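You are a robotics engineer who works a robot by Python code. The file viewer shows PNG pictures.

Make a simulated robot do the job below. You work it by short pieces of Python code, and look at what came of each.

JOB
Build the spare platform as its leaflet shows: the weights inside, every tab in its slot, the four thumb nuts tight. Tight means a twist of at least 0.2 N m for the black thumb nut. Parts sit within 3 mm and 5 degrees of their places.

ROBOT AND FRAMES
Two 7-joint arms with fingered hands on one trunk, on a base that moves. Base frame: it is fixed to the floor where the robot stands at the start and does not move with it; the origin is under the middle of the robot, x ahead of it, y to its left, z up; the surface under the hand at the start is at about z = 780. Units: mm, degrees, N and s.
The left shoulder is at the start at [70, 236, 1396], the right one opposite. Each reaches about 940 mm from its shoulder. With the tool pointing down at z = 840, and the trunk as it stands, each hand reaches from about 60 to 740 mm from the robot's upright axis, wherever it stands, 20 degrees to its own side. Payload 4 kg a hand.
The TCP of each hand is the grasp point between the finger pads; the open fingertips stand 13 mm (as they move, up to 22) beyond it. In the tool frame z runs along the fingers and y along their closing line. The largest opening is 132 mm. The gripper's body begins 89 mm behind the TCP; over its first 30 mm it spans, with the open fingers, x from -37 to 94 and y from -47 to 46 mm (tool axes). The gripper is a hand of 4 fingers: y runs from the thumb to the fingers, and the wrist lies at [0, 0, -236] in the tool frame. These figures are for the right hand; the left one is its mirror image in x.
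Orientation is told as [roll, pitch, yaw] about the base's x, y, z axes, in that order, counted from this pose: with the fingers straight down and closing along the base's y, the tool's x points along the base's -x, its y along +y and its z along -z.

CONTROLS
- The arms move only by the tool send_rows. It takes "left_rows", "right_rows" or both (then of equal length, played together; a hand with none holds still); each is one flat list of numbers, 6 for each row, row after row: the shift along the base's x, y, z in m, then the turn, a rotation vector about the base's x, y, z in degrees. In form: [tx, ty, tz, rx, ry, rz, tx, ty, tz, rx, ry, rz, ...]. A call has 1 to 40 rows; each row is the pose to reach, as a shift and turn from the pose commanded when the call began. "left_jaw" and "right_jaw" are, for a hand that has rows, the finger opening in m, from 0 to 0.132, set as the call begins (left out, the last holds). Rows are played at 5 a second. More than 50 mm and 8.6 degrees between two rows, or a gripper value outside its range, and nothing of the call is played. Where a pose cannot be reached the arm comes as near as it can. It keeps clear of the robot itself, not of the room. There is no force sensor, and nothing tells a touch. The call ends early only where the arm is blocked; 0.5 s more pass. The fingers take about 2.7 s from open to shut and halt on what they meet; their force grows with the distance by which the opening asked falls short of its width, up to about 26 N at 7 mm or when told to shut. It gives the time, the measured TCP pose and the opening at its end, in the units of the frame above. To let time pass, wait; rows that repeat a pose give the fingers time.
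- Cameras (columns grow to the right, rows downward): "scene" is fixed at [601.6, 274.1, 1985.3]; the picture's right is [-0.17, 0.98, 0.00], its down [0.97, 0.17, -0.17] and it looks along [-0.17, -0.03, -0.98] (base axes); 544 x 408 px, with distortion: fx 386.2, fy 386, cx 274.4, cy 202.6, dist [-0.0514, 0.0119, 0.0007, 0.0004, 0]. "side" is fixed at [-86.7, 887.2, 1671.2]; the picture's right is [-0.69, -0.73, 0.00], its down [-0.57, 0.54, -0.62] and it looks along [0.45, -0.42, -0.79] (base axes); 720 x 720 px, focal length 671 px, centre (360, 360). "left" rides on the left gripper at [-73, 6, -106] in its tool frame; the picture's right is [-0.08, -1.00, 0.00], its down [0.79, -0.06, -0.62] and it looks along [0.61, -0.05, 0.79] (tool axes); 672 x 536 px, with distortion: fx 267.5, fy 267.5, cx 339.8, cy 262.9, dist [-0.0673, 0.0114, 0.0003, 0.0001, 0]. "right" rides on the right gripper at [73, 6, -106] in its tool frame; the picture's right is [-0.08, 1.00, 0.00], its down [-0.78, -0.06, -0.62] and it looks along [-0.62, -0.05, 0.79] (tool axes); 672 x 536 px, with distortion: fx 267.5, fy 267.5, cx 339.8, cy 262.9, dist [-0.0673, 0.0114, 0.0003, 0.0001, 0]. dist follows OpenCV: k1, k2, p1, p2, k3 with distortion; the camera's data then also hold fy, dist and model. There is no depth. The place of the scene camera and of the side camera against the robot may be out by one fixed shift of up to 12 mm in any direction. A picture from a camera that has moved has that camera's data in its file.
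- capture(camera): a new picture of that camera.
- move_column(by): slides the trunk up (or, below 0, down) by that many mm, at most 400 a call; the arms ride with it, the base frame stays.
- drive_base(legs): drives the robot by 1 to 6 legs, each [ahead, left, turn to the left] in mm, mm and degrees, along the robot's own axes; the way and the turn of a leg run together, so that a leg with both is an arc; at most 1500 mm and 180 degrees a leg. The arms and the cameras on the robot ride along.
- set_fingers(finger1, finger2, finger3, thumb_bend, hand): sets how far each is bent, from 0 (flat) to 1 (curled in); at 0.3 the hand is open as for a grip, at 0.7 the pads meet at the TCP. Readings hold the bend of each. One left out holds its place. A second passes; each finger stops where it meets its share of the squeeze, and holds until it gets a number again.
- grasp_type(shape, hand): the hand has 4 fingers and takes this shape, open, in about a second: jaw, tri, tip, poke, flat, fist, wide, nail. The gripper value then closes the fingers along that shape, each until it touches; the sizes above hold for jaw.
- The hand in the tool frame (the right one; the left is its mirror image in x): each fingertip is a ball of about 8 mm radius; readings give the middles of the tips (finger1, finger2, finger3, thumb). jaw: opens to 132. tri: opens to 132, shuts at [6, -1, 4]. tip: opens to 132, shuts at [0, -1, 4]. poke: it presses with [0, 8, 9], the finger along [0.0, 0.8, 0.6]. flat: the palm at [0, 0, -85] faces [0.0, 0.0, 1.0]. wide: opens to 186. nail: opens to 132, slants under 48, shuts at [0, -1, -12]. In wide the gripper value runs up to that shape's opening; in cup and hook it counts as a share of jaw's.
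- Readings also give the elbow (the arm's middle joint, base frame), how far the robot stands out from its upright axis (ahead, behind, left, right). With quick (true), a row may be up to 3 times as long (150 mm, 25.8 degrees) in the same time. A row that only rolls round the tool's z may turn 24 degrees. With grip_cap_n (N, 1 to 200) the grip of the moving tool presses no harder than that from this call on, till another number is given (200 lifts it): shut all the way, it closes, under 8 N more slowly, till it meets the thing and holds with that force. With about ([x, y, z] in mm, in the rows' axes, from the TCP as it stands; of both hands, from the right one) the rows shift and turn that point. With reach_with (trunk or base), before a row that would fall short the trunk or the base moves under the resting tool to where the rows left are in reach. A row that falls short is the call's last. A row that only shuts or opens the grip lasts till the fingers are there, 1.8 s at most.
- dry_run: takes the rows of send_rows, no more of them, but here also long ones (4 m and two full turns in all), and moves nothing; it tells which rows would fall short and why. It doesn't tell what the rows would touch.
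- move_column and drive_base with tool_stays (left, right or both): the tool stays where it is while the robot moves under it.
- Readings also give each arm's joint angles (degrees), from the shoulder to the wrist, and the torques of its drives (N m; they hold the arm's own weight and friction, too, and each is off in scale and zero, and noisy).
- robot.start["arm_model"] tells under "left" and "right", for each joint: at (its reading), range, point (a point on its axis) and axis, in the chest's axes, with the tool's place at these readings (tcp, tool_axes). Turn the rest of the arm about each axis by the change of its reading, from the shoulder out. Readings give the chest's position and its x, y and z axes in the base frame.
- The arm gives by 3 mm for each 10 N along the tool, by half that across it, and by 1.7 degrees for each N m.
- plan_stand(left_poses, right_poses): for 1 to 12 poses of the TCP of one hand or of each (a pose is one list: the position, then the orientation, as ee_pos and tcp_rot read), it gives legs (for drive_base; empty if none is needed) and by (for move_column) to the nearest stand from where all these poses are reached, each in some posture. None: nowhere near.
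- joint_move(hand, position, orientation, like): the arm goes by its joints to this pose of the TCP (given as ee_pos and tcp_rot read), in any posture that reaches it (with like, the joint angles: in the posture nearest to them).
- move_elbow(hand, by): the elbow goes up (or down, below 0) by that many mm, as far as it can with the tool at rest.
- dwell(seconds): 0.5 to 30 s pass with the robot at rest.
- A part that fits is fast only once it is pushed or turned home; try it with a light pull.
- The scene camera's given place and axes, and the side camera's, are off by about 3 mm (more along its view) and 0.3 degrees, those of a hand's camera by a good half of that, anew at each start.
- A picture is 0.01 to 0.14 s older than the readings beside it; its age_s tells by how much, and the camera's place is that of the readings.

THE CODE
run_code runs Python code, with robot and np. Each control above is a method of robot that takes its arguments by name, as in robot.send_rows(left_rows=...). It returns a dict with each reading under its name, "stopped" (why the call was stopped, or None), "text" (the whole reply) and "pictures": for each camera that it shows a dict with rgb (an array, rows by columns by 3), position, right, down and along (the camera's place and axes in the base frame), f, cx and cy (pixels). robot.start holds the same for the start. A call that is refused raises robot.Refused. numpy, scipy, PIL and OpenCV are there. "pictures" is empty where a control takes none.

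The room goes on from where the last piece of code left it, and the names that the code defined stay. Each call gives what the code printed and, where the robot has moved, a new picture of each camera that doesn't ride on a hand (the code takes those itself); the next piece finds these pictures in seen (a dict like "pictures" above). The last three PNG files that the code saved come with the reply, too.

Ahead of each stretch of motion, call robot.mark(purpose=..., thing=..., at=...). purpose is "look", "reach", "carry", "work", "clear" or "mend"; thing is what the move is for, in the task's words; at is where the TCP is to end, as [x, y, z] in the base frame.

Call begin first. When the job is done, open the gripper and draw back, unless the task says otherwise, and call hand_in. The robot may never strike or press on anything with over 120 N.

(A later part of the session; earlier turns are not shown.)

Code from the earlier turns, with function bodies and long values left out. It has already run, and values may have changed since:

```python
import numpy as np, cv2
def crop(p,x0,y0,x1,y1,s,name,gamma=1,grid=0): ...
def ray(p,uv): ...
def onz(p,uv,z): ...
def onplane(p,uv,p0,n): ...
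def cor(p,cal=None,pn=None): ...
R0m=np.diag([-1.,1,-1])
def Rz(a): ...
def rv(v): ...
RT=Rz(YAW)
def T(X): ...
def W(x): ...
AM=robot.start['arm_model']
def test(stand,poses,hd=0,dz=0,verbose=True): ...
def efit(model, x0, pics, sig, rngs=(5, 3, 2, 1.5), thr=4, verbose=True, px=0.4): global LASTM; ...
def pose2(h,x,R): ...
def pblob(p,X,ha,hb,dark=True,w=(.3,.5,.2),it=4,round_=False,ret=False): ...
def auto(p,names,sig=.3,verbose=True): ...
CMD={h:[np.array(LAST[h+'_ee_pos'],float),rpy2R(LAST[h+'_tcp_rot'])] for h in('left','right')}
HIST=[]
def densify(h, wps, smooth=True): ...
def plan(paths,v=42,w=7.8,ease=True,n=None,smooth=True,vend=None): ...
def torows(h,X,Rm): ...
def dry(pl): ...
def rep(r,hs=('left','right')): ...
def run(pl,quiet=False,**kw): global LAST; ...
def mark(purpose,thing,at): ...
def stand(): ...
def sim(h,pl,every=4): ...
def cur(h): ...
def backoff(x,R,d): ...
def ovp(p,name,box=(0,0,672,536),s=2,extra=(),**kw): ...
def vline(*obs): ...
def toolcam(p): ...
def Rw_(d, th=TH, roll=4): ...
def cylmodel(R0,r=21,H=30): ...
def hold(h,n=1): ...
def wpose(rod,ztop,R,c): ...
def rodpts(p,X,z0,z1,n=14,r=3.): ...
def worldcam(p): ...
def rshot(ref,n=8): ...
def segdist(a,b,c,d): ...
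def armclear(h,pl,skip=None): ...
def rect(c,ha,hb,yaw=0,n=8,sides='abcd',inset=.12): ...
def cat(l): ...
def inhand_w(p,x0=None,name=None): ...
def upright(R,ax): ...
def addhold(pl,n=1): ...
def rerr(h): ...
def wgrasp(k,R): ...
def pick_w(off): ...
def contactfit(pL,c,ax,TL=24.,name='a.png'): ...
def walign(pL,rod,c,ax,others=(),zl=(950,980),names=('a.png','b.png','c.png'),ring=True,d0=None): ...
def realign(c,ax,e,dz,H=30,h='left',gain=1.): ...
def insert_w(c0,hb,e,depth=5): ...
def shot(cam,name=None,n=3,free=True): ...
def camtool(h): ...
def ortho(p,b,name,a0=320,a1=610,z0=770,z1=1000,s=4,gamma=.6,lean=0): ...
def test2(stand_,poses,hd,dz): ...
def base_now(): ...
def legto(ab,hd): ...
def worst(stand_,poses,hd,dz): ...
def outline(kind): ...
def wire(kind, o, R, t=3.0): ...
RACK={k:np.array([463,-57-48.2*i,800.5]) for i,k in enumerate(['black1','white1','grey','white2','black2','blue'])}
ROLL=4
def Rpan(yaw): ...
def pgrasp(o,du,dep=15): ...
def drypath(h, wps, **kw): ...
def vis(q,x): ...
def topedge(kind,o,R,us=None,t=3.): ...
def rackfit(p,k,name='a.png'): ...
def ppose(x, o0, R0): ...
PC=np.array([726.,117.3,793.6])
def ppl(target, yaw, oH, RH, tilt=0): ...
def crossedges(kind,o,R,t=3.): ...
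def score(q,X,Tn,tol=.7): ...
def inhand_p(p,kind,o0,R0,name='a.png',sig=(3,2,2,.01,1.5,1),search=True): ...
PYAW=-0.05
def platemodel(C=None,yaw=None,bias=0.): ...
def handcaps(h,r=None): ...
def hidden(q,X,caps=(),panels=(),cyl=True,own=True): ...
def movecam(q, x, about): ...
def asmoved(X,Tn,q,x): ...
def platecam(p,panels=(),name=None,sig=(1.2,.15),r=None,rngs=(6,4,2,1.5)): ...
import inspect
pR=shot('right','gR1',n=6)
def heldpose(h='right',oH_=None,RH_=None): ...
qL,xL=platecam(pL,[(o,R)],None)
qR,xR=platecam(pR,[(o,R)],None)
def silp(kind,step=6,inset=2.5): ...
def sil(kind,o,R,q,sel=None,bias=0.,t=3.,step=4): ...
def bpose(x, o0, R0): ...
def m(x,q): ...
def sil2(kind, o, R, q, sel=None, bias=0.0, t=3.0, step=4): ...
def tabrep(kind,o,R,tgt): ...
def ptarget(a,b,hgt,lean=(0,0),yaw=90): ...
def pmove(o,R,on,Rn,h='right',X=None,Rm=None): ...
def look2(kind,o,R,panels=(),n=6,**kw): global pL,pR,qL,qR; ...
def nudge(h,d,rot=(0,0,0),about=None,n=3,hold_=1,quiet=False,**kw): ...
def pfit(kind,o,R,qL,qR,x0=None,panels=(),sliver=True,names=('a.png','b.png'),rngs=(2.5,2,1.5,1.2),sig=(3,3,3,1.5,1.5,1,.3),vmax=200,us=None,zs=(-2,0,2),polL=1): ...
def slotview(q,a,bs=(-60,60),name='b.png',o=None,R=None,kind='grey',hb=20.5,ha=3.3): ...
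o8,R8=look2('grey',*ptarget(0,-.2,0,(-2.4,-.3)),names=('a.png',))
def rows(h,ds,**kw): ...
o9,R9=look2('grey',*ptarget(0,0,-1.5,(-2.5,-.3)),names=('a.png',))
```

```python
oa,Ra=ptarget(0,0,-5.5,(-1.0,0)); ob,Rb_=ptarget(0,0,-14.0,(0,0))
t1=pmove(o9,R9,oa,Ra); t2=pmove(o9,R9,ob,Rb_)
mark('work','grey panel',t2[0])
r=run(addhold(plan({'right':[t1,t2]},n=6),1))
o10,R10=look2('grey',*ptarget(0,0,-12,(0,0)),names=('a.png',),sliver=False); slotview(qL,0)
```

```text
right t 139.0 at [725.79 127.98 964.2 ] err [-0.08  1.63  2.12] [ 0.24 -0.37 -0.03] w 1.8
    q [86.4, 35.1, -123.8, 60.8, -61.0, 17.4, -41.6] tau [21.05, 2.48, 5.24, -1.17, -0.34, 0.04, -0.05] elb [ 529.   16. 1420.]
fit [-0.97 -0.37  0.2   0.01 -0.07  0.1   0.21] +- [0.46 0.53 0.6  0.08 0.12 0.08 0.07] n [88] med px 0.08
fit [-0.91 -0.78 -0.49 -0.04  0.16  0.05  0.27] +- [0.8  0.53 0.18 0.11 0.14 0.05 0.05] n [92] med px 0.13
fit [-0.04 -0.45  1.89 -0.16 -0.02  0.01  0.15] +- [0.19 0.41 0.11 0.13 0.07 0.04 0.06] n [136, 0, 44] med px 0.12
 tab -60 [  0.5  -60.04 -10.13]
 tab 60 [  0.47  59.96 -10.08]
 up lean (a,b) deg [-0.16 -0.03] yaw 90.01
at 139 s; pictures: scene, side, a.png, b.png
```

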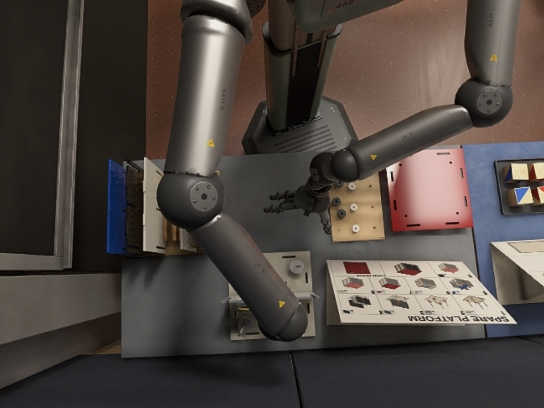

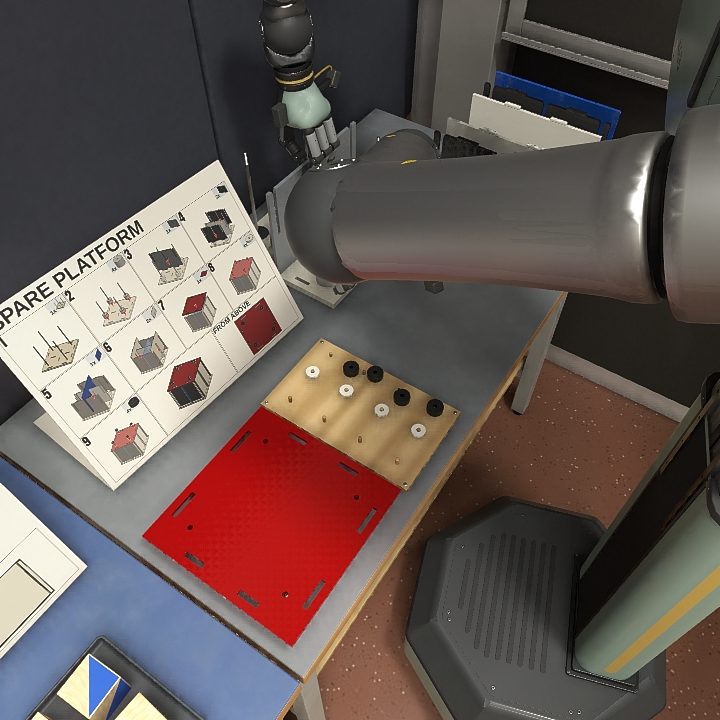

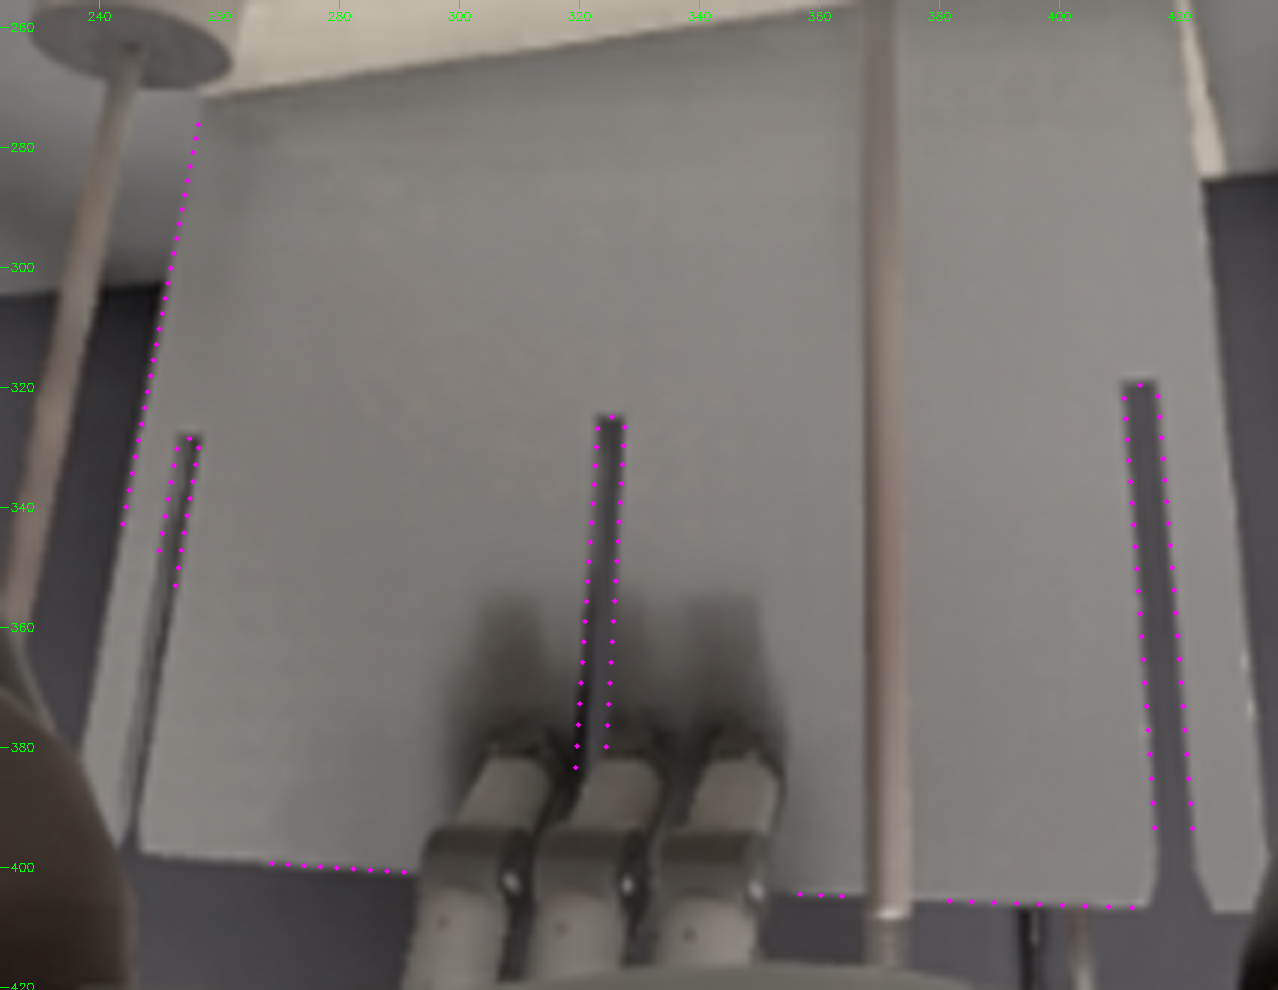

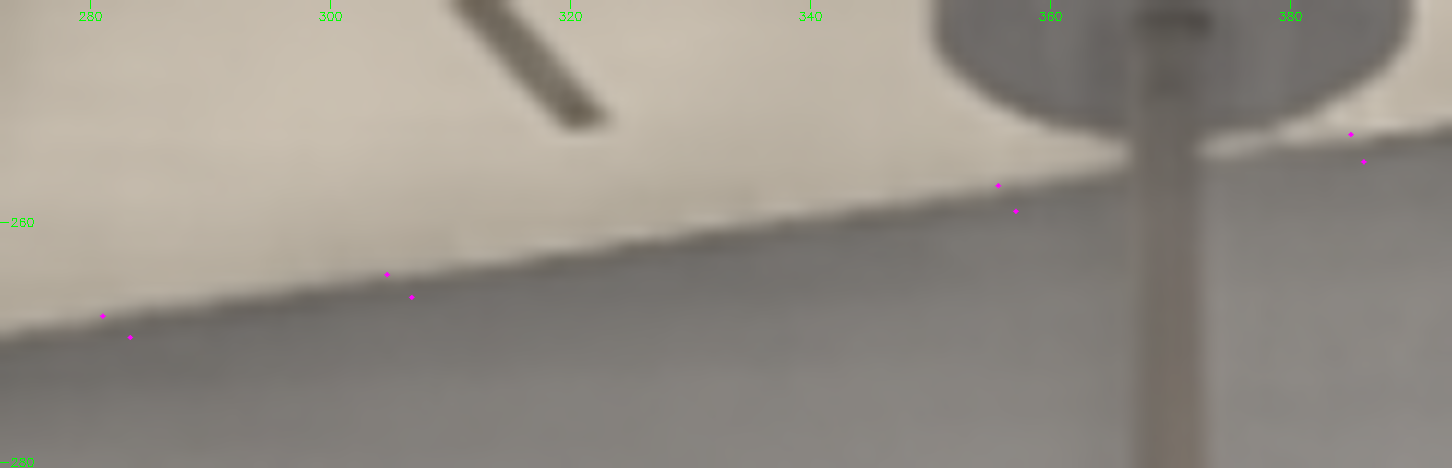

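```python
o_,R_=ptarget(0,0,-12,(-0.1,0))
def mm(x,q):
    o2,R2=bpose([x[0],x[1],0,x[2],0,0],o_,R_)
    l=[]
    us=np.r_[np.linspace(-95,-40,8),np.linspace(40,55,3),np.linspace(75,100,5)]
    l.append((o2+np.c_[us,0*us+3,0*us+x[3]]@R2.T,np.tile(R2[:,0],(len(us),1))))
    us=np.r_[np.linspace(-110,40,20),np.linspace(90,120,5)]
    l.append((o2+np.c_[us,0*us+3,0*us+x[5]]@R2.T,np.tile(R2[:,0],(len(us),1))))
    us=np.array([-1,0,1,109,110,111.,-110])
    l.append((o2+np.c_[us,0*us+3,0*us+x[4]]@R2.T,np.tile(R2[:,0],(len(us),1))))
    vs=np.linspace(100,165,10)
    for u in(-3.3,3.3,106.7,113.3): l.append((o2+np.c_[0*vs+u,0*vs+3,vs]@R2.T,np.tile(R2[:,2],(len(vs),1))))
    return cat(l)
x=efit(mm,[0,0,0,182,91,0],[qL],[.3,.15,.1,3,3,1],rngs=(2,1.5,1.5),thr=2)
for k in ['black1','black2','white1','white2','blue']: print(k,RACK[k])
print(ROLL,R0m)
```

```text
fit [ -0.05  -0.03   0.03 182.06  91.51   0.16] +- [0.1  0.15 0.1  0.11 0.26 0.16] n [85] med px 0.1
black1 [463.  -57.  800.5]
black2 [ 463.  -249.8  800.5]
white1 [ 463.  -105.2  800.5]
white2 [ 463.  -201.6  800.5]
blue [ 463.  -298.   800.5]
4 [[-1.  0.  0.]
 [ 0.  1.  0.]
 [ 0.  0. -1.]]
at 139 s; pictures: none, as the robot has not moved
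```

```python
PH,TB_=182.,11.5
for n in ['outline','topedge','crossedges','ppose','pgrasp']:
    src=inspect.getsource(globals()[n]).replace('185.5','187.5').replace('180','182').replace('TB,TT,H=12.','TB,TT,H=11.5').replace(',90)',',91.3)')
    exec(src); print(src)
def ptarget(a,b,hgt,lean=(0,0),yaw=90):
    Rp_=RT@Rz(PYAW); Rn=Rp_@rv([-lean[1],lean[0],0])@Rz(yaw)
    return W(PC)+Rp_@[a,b,hgt]+TB_*Rn[:,2],Rn
def tabrep(kind,o,R,tgt=None):
    us=(-60,60) if kind in('black','grey') else (-45,45); Rp_=RT@Rz(PYAW)
    for u in us: print(' tab',u,np.round((o+R@[u,0,-TB_]-W(PC))@Rp_,2))
    v=R[:,2]@Rp_; uu=R[:,0]@Rp_; print(' up lean (a,b) deg',np.round(np.degrees(v[:2]),2),'yaw',round(np.degrees(np.arctan2(uu[1],uu[0])),2))
# true in-hand pose of the grey panel while it hung free
r_,c_=HIST[-3]; X_,Rm_=c_['right']; oH=(o8-X_)@Rm_; RH=Rm_.T@R8; print('in hand',oH,RH, np.degrees(RH[1,2]),np.degrees(RH[0,2]))
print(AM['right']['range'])
tq=toolcam(pR)
for uv in[(188,305),(166,442),(220,295)]:
    print(uv,[np.round(onplane(tq,uv,[x_,0,0],[1,0,0])[0],1) for x_ in(0,10)])
crop(pR,0,0,672,536,2,'a.png',.6,50)
pS=shot('side',None,4); pC=shot('scene',None,4); crop(pS,150,0,420,220,5,'b.png',.6,20); crop(pC,200,280,380,408,7,'c.png',.6,20)
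```

```text
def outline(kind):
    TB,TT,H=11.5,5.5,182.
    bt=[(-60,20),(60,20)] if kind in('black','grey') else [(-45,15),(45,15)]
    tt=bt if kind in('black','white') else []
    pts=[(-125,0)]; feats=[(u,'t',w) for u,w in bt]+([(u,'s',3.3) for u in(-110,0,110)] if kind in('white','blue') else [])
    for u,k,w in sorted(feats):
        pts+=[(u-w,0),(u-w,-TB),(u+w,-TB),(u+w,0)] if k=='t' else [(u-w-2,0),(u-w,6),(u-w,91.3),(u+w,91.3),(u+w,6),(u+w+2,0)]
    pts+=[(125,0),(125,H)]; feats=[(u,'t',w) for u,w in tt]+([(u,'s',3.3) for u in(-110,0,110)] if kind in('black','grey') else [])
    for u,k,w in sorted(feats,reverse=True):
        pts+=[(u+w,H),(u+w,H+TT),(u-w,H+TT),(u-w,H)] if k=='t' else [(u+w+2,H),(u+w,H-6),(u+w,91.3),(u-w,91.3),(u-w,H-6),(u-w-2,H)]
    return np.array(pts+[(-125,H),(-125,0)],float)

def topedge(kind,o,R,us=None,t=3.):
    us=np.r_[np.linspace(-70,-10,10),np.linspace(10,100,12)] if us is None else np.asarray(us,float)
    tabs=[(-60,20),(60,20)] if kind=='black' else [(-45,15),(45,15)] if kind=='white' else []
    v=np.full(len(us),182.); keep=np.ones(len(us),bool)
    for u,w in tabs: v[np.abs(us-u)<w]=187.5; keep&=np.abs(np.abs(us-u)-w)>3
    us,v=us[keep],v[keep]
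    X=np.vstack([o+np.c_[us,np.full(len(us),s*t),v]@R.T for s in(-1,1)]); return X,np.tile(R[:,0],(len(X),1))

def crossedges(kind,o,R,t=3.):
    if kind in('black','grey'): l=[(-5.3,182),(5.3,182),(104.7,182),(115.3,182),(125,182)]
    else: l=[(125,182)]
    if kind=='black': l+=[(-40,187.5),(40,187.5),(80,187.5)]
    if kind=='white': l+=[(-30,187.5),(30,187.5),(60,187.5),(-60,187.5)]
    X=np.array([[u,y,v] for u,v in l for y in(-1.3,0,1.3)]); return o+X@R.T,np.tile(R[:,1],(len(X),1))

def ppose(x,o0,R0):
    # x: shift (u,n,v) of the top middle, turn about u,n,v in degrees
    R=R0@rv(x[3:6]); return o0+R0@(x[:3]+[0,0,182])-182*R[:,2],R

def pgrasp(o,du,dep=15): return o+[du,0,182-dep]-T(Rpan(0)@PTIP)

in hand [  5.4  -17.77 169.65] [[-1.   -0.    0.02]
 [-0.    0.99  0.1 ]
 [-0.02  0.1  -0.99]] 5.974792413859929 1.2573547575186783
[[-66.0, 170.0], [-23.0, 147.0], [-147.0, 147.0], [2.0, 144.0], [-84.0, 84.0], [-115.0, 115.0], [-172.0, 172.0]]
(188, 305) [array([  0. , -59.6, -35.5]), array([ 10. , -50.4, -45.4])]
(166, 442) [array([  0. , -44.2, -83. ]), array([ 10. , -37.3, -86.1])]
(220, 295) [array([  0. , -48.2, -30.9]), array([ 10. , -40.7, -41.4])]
at 139 s; pictures: a.png, b.png, c.png
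```

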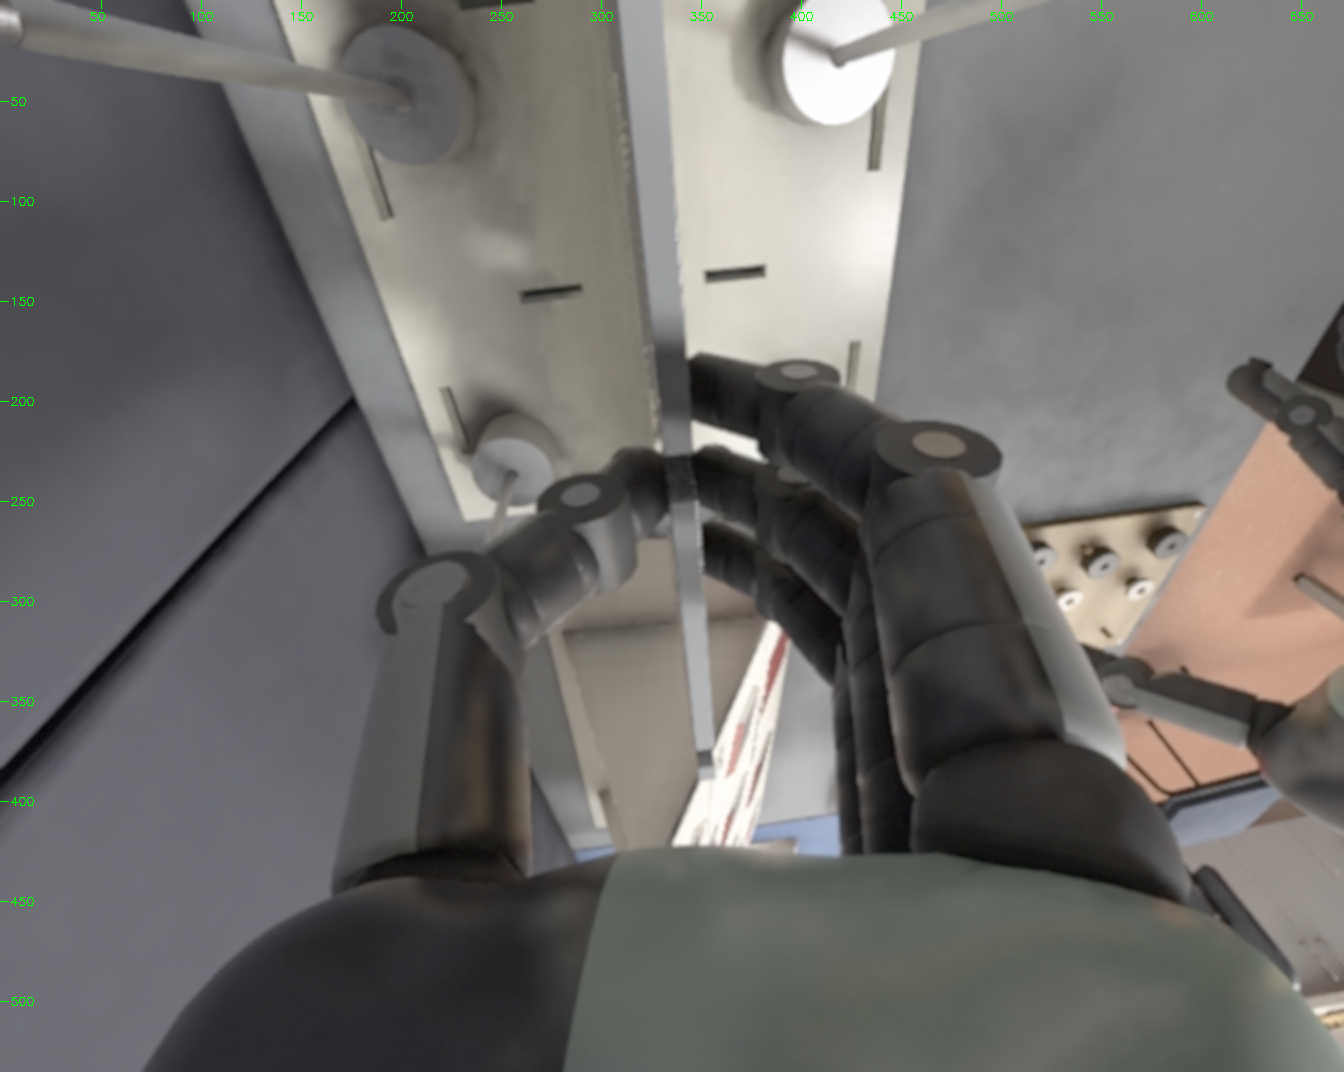

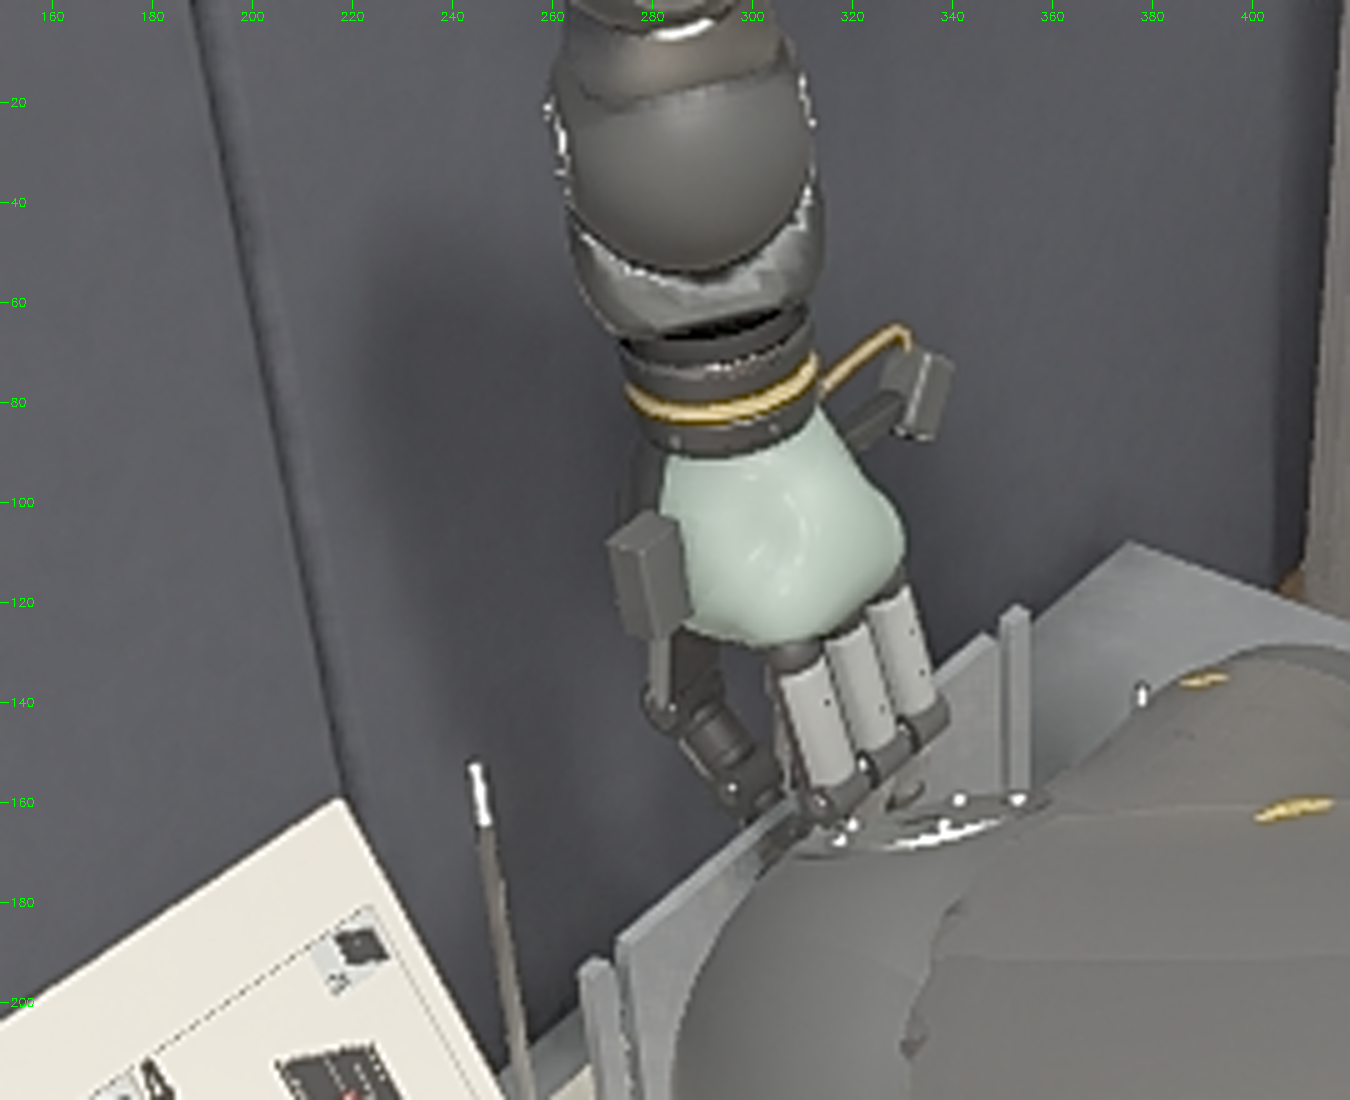

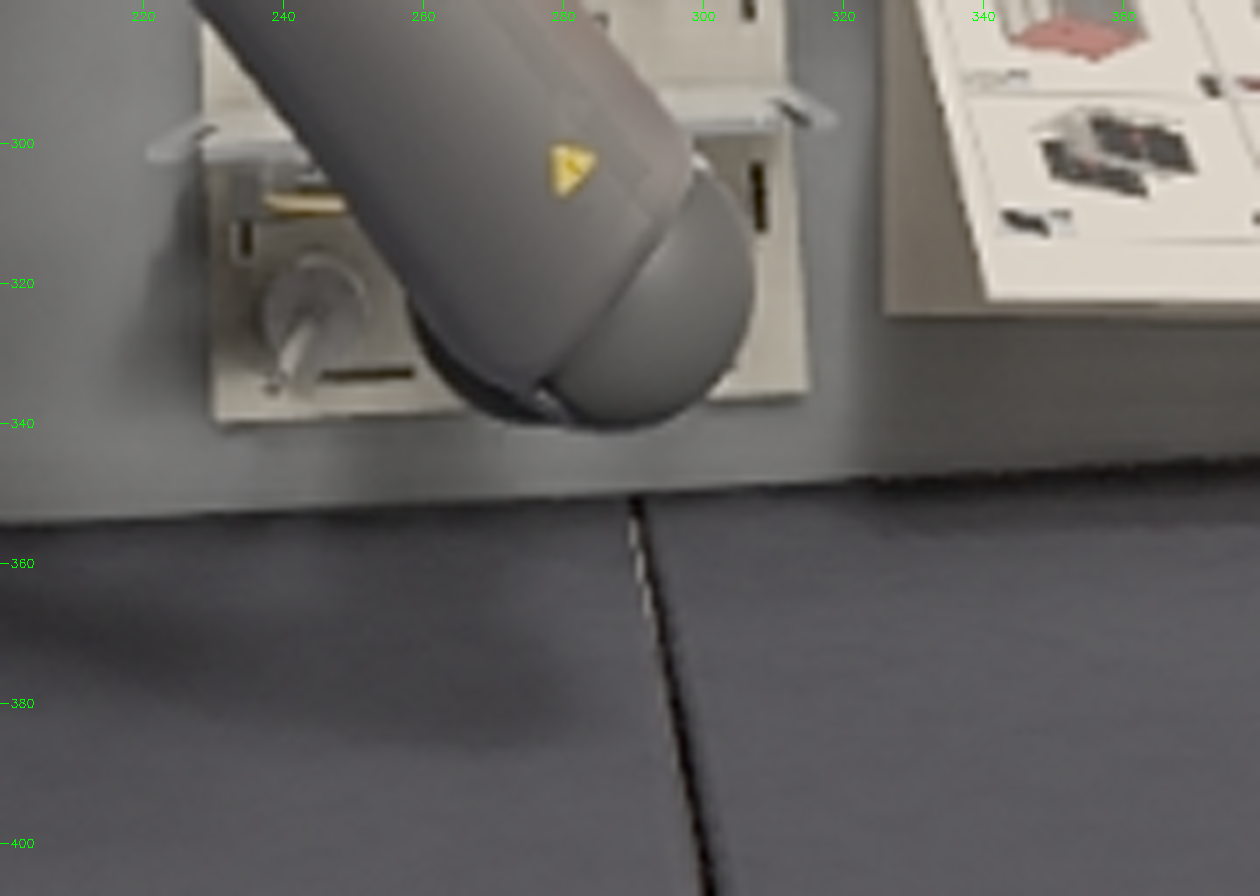

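```python
qS=cor(pS); qC=cor(pC)
obs=[(qR,(176,200.5)),(qR,(100,280)),(qR,(2,386)),(qS,(189,3)),(qS,(218,157)),(qC,(290.5,352)),(qC,(301,406))]
A=[];b=[]
for q,uv in obs:
    d=T(ray(q,uv)[0])[:2]; d/=np.linalg.norm(d); n=np.array([-d[1],d[0]]); w=1/np.linalg.norm(T(q['position'])[:2]-[900,200]) if q is not qC else 1/1500
    A.append(n*w); b.append(n@T(q['position'])[:2]*w); print(np.round(T(onplane(q,uv,W([900,0,0]),W([1,0,0]))[0]),1))
print('seam',np.linalg.lstsq(np.array(A),np.array(b),rcond=None)[0])
print('wrist',T(CMD['right'][0]+CMD['right'][1]@[0,0,-236]), [np.round(T(onz(qC,uv,1200)[0])) for uv in[(287,341),(307.5,320),(258,322),(272,340)]])
st,hd=base_now(); print(st,hd)
def hpose(a,b,hgt,lean=(0,0),yaw=90):
    on,Rn=ptarget(a,b,hgt,lean,yaw); Rm=Rn@RH.T; return T(on-Rm@oH),Rm
poses=[]
for yaw in(90,-90):
    for hg in(-11.5,2,120,225):
        poses.append((f'{yaw} {hg}','right',*hpose(110,0,hg,(-2.5,0),yaw)))
for dz in(60,0): print(dz); test(st,poses,hd,dz)
for n,h,x,R in poses[::4]: print(n,x,'wrist',x+T(R@[0,0,-236]))
```

```text
[900.  167.4 768.2]
[900.  166.6 911.8]
[900.  166.3 993.4]
[ 900.   169.  1202.6]
[900.  170.6 935.8]
[900.  167.7 768.6]
[ 900.   168.9 1231.4]
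seam [901.99 168.06]
wrist [ 750.41  131.51 1196.75] [array([ 790.,  150., 1200.]), array([ 753.,  192., 1200.]), array([ 752.,   96., 1200.]), array([ 787.,  122., 1200.])]
[ 52.85 289.28] 18.914476364228587
60
90 -11.5  right  [ 58.  10.   9.  21.  24. -82. 162.] margin 19 elbow [ 502.  124. 1299.]
90 2      right  [  66.   18.   -4.    5.  -36.  -73. -142.] margin 3 elbow [ 526.   89. 1353.]
90 120    right  [  64.   11.   -8.   28.   62. -103.  130.] margin 12 elbow [ 517.  132. 1335.]
90 225    right  [  86.   21.    8.    2.  -76.  -98. -106.] margin 0 elbow [ 541.   67. 1467.]
-90 -11.5 right  [ 38.  14.  15.  52. -28. -84.  27.] margin 31 elbow [ 442.   74. 1212.]
-90 2     right  [ 41.  17.  13.  50. -44. -83.  43.] margin 32 elbow [ 454.   62. 1226.]
-90 120   right  [  97.   39. -119.   58.  -64.   13.  131.] margin 20 elbow [ 528.   -9. 1477.]
-90 225   right  [ 105.   40. -113.   57.  -78.   13.  126.] margin 6 elbow [ 521.  -14. 1519.]
0
90 -11.5  right  [ 55.  10.   2.  35.  36. -95. 153.] margin 20 elbow [ 495.  123. 1226.]
90 2      right  [ 60.   9.   2.  28.  50. -93. 140.] margin 22 elbow [ 507.  134. 1253.]
90 120    right  [  83.   21.   -2.    2.  -74.  -87. -108.] margin 0 elbow [ 541.   72. 1390.]
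90 225    right  [  89.    9.  -25.    3.   76. -115.  114.] margin 0 elbow [ 533.  156. 1421.]
-90 -11.5 right  [  90.   36. -122.   53.  -56.   14.  132.] margin 25 elbow [ 532.    7. 1379.]
-90 2     right  [  92.   37. -124.   55.  -56.   15.  133.] margin 23 elbow [ 532.    4. 1390.]
-90 120   right  [ 108.   38. -131.   62.  -63.   21.  136.] margin 16 elbow [ 521.   -7. 1468.]
-90 225   right  [ 119.   35. -133.   59.  -72.   28.  131.] margin 12 elbow [ 508.    2. 1520.]
90 -11.5 [828.05 126.35 963.84] wrist [ 842.39  131.6  1199.35]
-90 -11.5 [828.08 108.07 963.84] wrist [ 793.26  102.84 1197.2 ]
at 139 s; pictures: none, as the robot has not moved
```

```python
c0=cur('right'); R0_=CMD['right'][1]
g=pgrasp(RACK['black1']+[0,1.5,0],12.5,17); print(g)
wps=[(c0+[0,0,20],None),(c0+[0,-2,42],None),((680,70,1050),Rpan(65)),((560,-35,1045),Rpan(18)),(g+[6,0,48],Rpan(0)),(g+[0,0,38],Rpan(0))]
print(drypath('right',wps)); pl=plan({'right':wps},v=36); print(len(pl['right'][0])); sim('right',pl,2); armclear('right',pl)
```

```text
[475.5  -54.32 970.09]
every row is in reach
16
0 [726. 126. 975.] [  87.   34. -124.   58.  -62.   19.  -43.] 0.0 elb [ 531.   21. 1423.]
2 [ 720.  116. 1023.] [  92.   40. -122.   67.  -67.   17.  -36.] 0.0 elb [ 524.  -14. 1453.]
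4 [ 689.   80. 1049.] [  96.   52. -118.   81.  -69.   11.  -21.] 0.0 elb [ 496.  -81. 1465.]
6 [ 658.   46. 1050.] [  96.   61. -116.   90.  -70.    7.   -7.] 0.0 elb [ 464. -129. 1463.]
8 [ 623.   10. 1049.] [  96.   71. -116.   98.  -70.    3.    5.] 0.0 elb [ 427. -170. 1458.]
10 [ 583.  -22. 1047.] [  96.   80. -115.  105.  -70.   -0.   18.] 0.0 elb [ 382. -205. 1452.]
12 [ 531.  -45. 1040.] [  95.   90. -116.  114.  -70.   -5.   30.] 0.0 elb [ 328. -234. 1445.]
14 [ 481.  -54. 1018.] [  93.   97. -119.  121.  -65.  -10.   39.] 0.0 elb [ 287. -248. 1440.]
15 [ 475.  -54. 1008.] [  92.   97. -120.  121.  -63.  -11.   39.] 0.0 elb [ 287. -248. 1440.]
{'FR': (86, 'cam'), 'FL': (88, 'hand'), 'NR': (93, 'cam'), 'NL': (101, 'hand')} elbow [ 287. -248. 1440.] q [  92.   97. -120.  121.  -63.  -11.   39.]
at 139 s; pictures: scene, side
```

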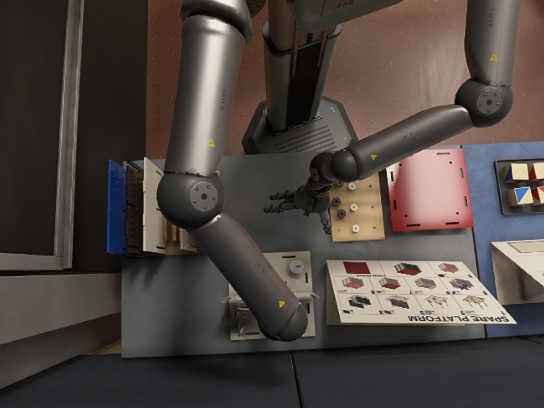

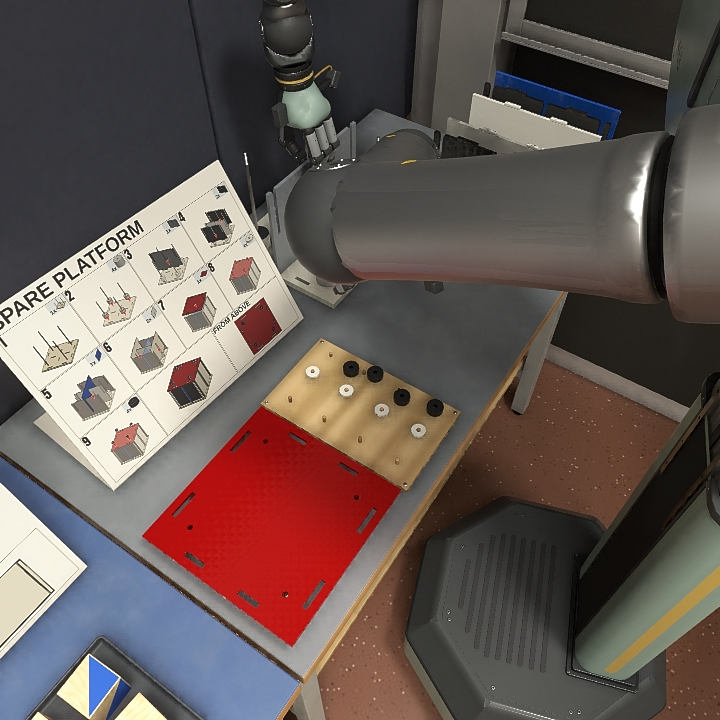

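```python
mark('clear','grey panel',c0+[0,0,40])
X=np.array([W(c0+d) for d in([0,0,1.5],[0,0,2],[0,0,3])]); r=run({'right':(X,np.array([R0_]*3))},right_jaw=0.016)
mark('reach','black panel',g)
wps=[(c0+[0,0,22],None),(c0+[0,-1,44],None),((680,70,1050),Rpan(65)),((560,-35,1045),Rpan(18)),(g+[6,0,48],Rpan(0)),(g+[0,0,38],Rpan(0))]
r=run(addhold(plan({'right':wps},v=36),1))
p=shot('right',None,6); x=rackfit(p,'black1'); pL=shot('left',None,6); crop(pL,200,200,480,430,4,'b.png',.7,20)
```

```text
right t 140.1 at [726.26 127.77 965.9 ] err [0.38 1.42 0.82] [ 0.14 -0.37 -0.03] w 13.7
    q [86.5, 35.1, -123.9, 60.9, -61.2, 17.3, -41.6] tau [21.9, 2.64, 5.78, -0.35, -0.27, 0.06, 0.01] elb [ 529.   16. 1424.]
right t 143.9 at [ 475.07  -53.89 1007.9 ] err [-0.43  0.43 -0.19] [-0.  -0.1  0. ] w 15.8
    q [90.9, 98.2, -118.8, 122.2, -63.2, -11.6, 39.2] tau [5.61, 2.17, 6.62, 3.25, 0.0, 0.2, -0.03] elb [ 280. -247. 1438.]
rack fit [ 0.66 -0.04  2.58] 330.736537193388
at 144 s; pictures: scene, side, a.png, b.png
```

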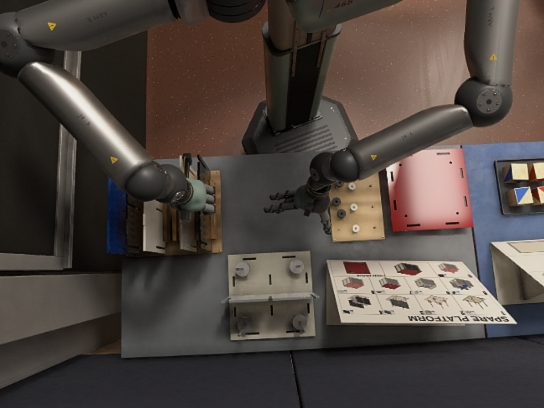

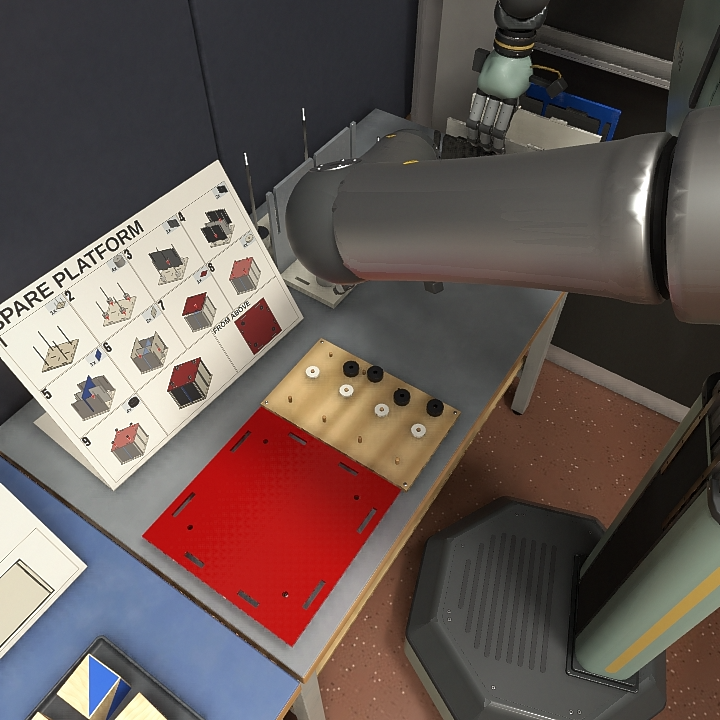

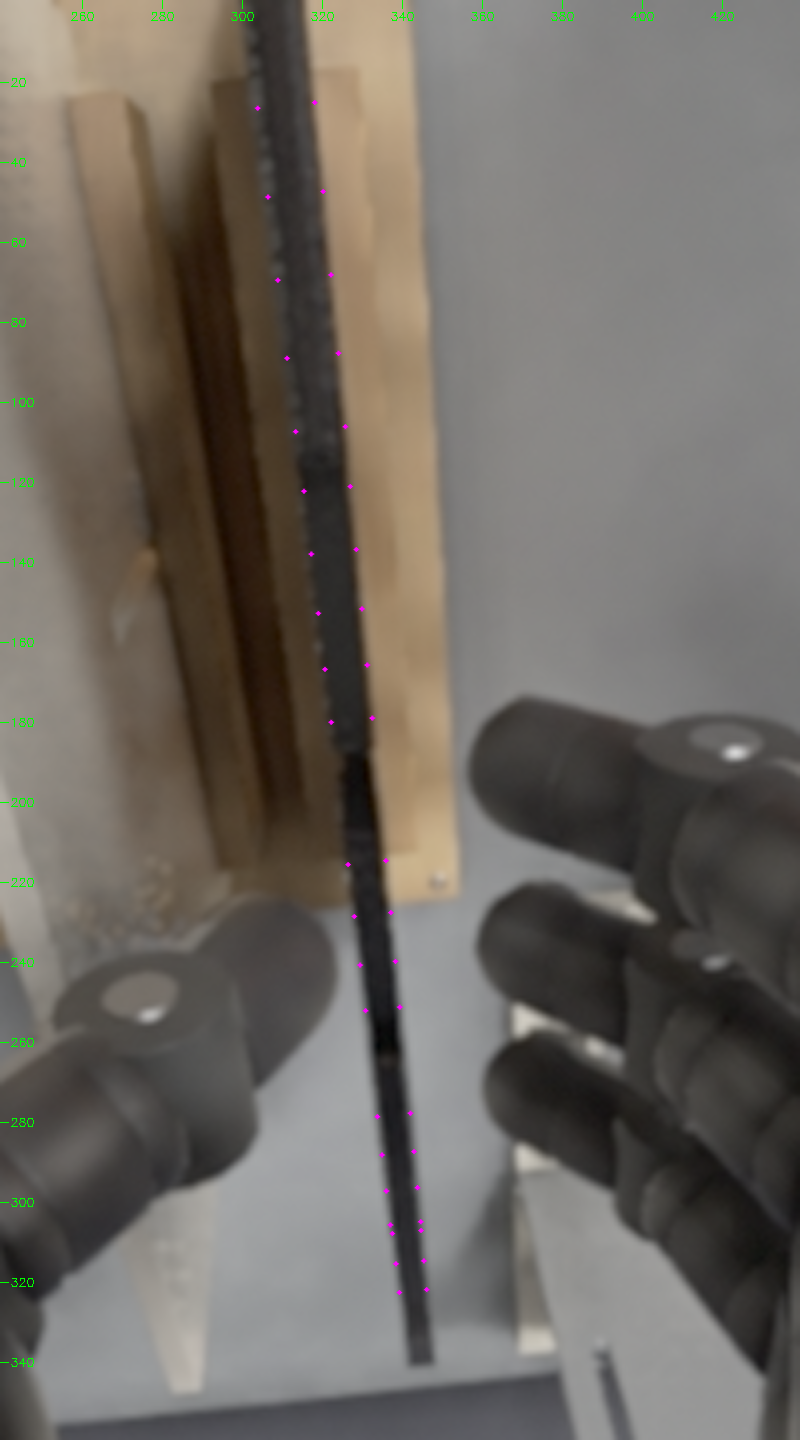

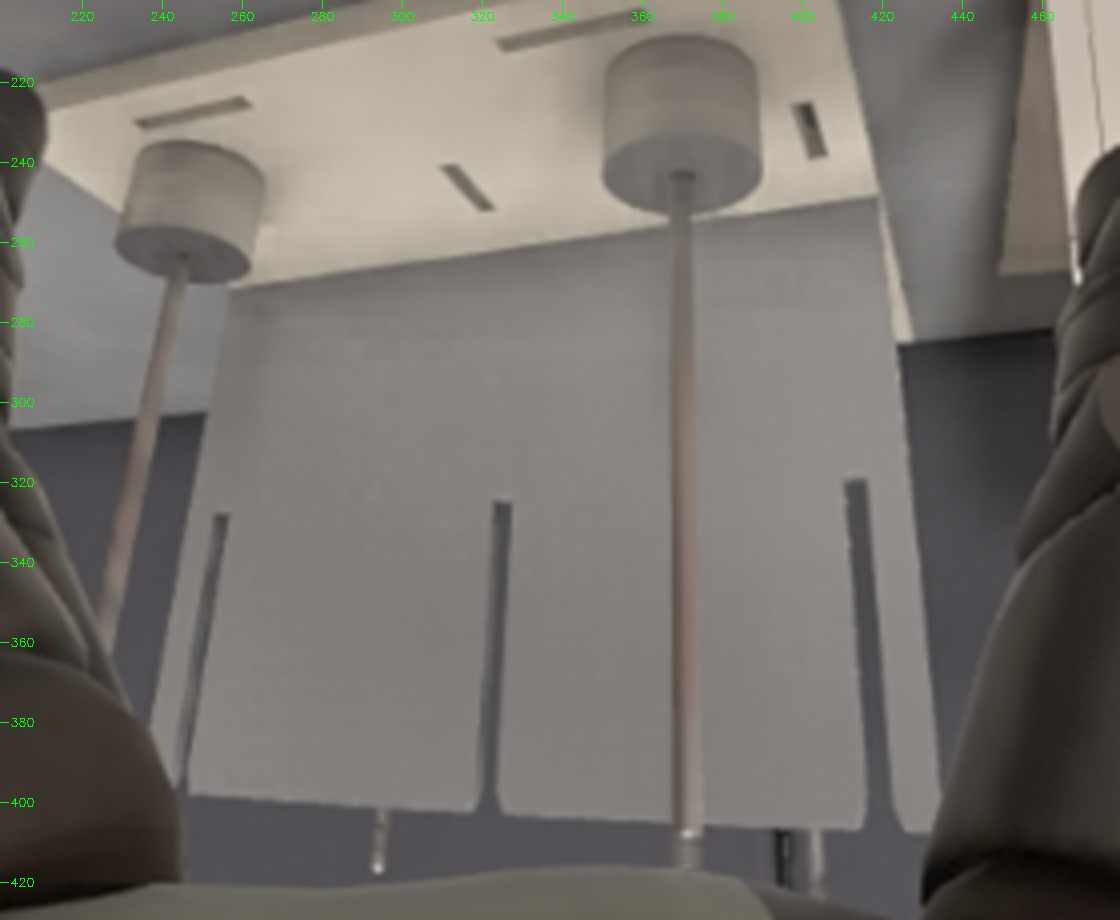

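```python
g=pgrasp(RACK['black1']+[0,0.4,0],12.5,17)
mark('reach','black panel',g)
r=run(addhold(plan({'right':[(g,Rpan(0))]},n=4),1))
r=rows('right',[[0,-.4,0],[0,-.8,0],[0,-.8,0],[0,-.8,0]],right_jaw=0)
print(r['right_fingertips'])
p=shot('right',None,4); crop(p,0,0,672,536,2,'a.png',.6)
```

```text
right t 145.1 at [475.04 -53.99 969.  ] err [-0.46  1.43 -1.09] [-0.  -0.1  0. ] w 15.8
    q [86.6, 94.3, -123.1, 118.3, -54.2, -13.1, 37.2] tau [5.08, 2.5, 6.08, 3.83, 0.1, 0.15, -0.1] elb [ 303. -244. 1437.]
right t 147.4 at [474.88 -55.18 970.1 ] err [-0.62  1.04  0.01] [ 0.1 -0.1  0. ] w 1.3
    q [86.6, 94.5, -122.9, 118.1, -54.2, -13.0, 37.0] tau [6.33, 3.07, 6.84, 3.96, 0.03, 0.2, -0.03] elb [ 302. -242. 1440.]
[[22.9, 7.3, 5.1], [0.6, 7.0, 4.6], [-22.6, 6.8, 5.3], [0.1, -11.4, 2.3]]
at 147 s; pictures: scene, side, a.png
```

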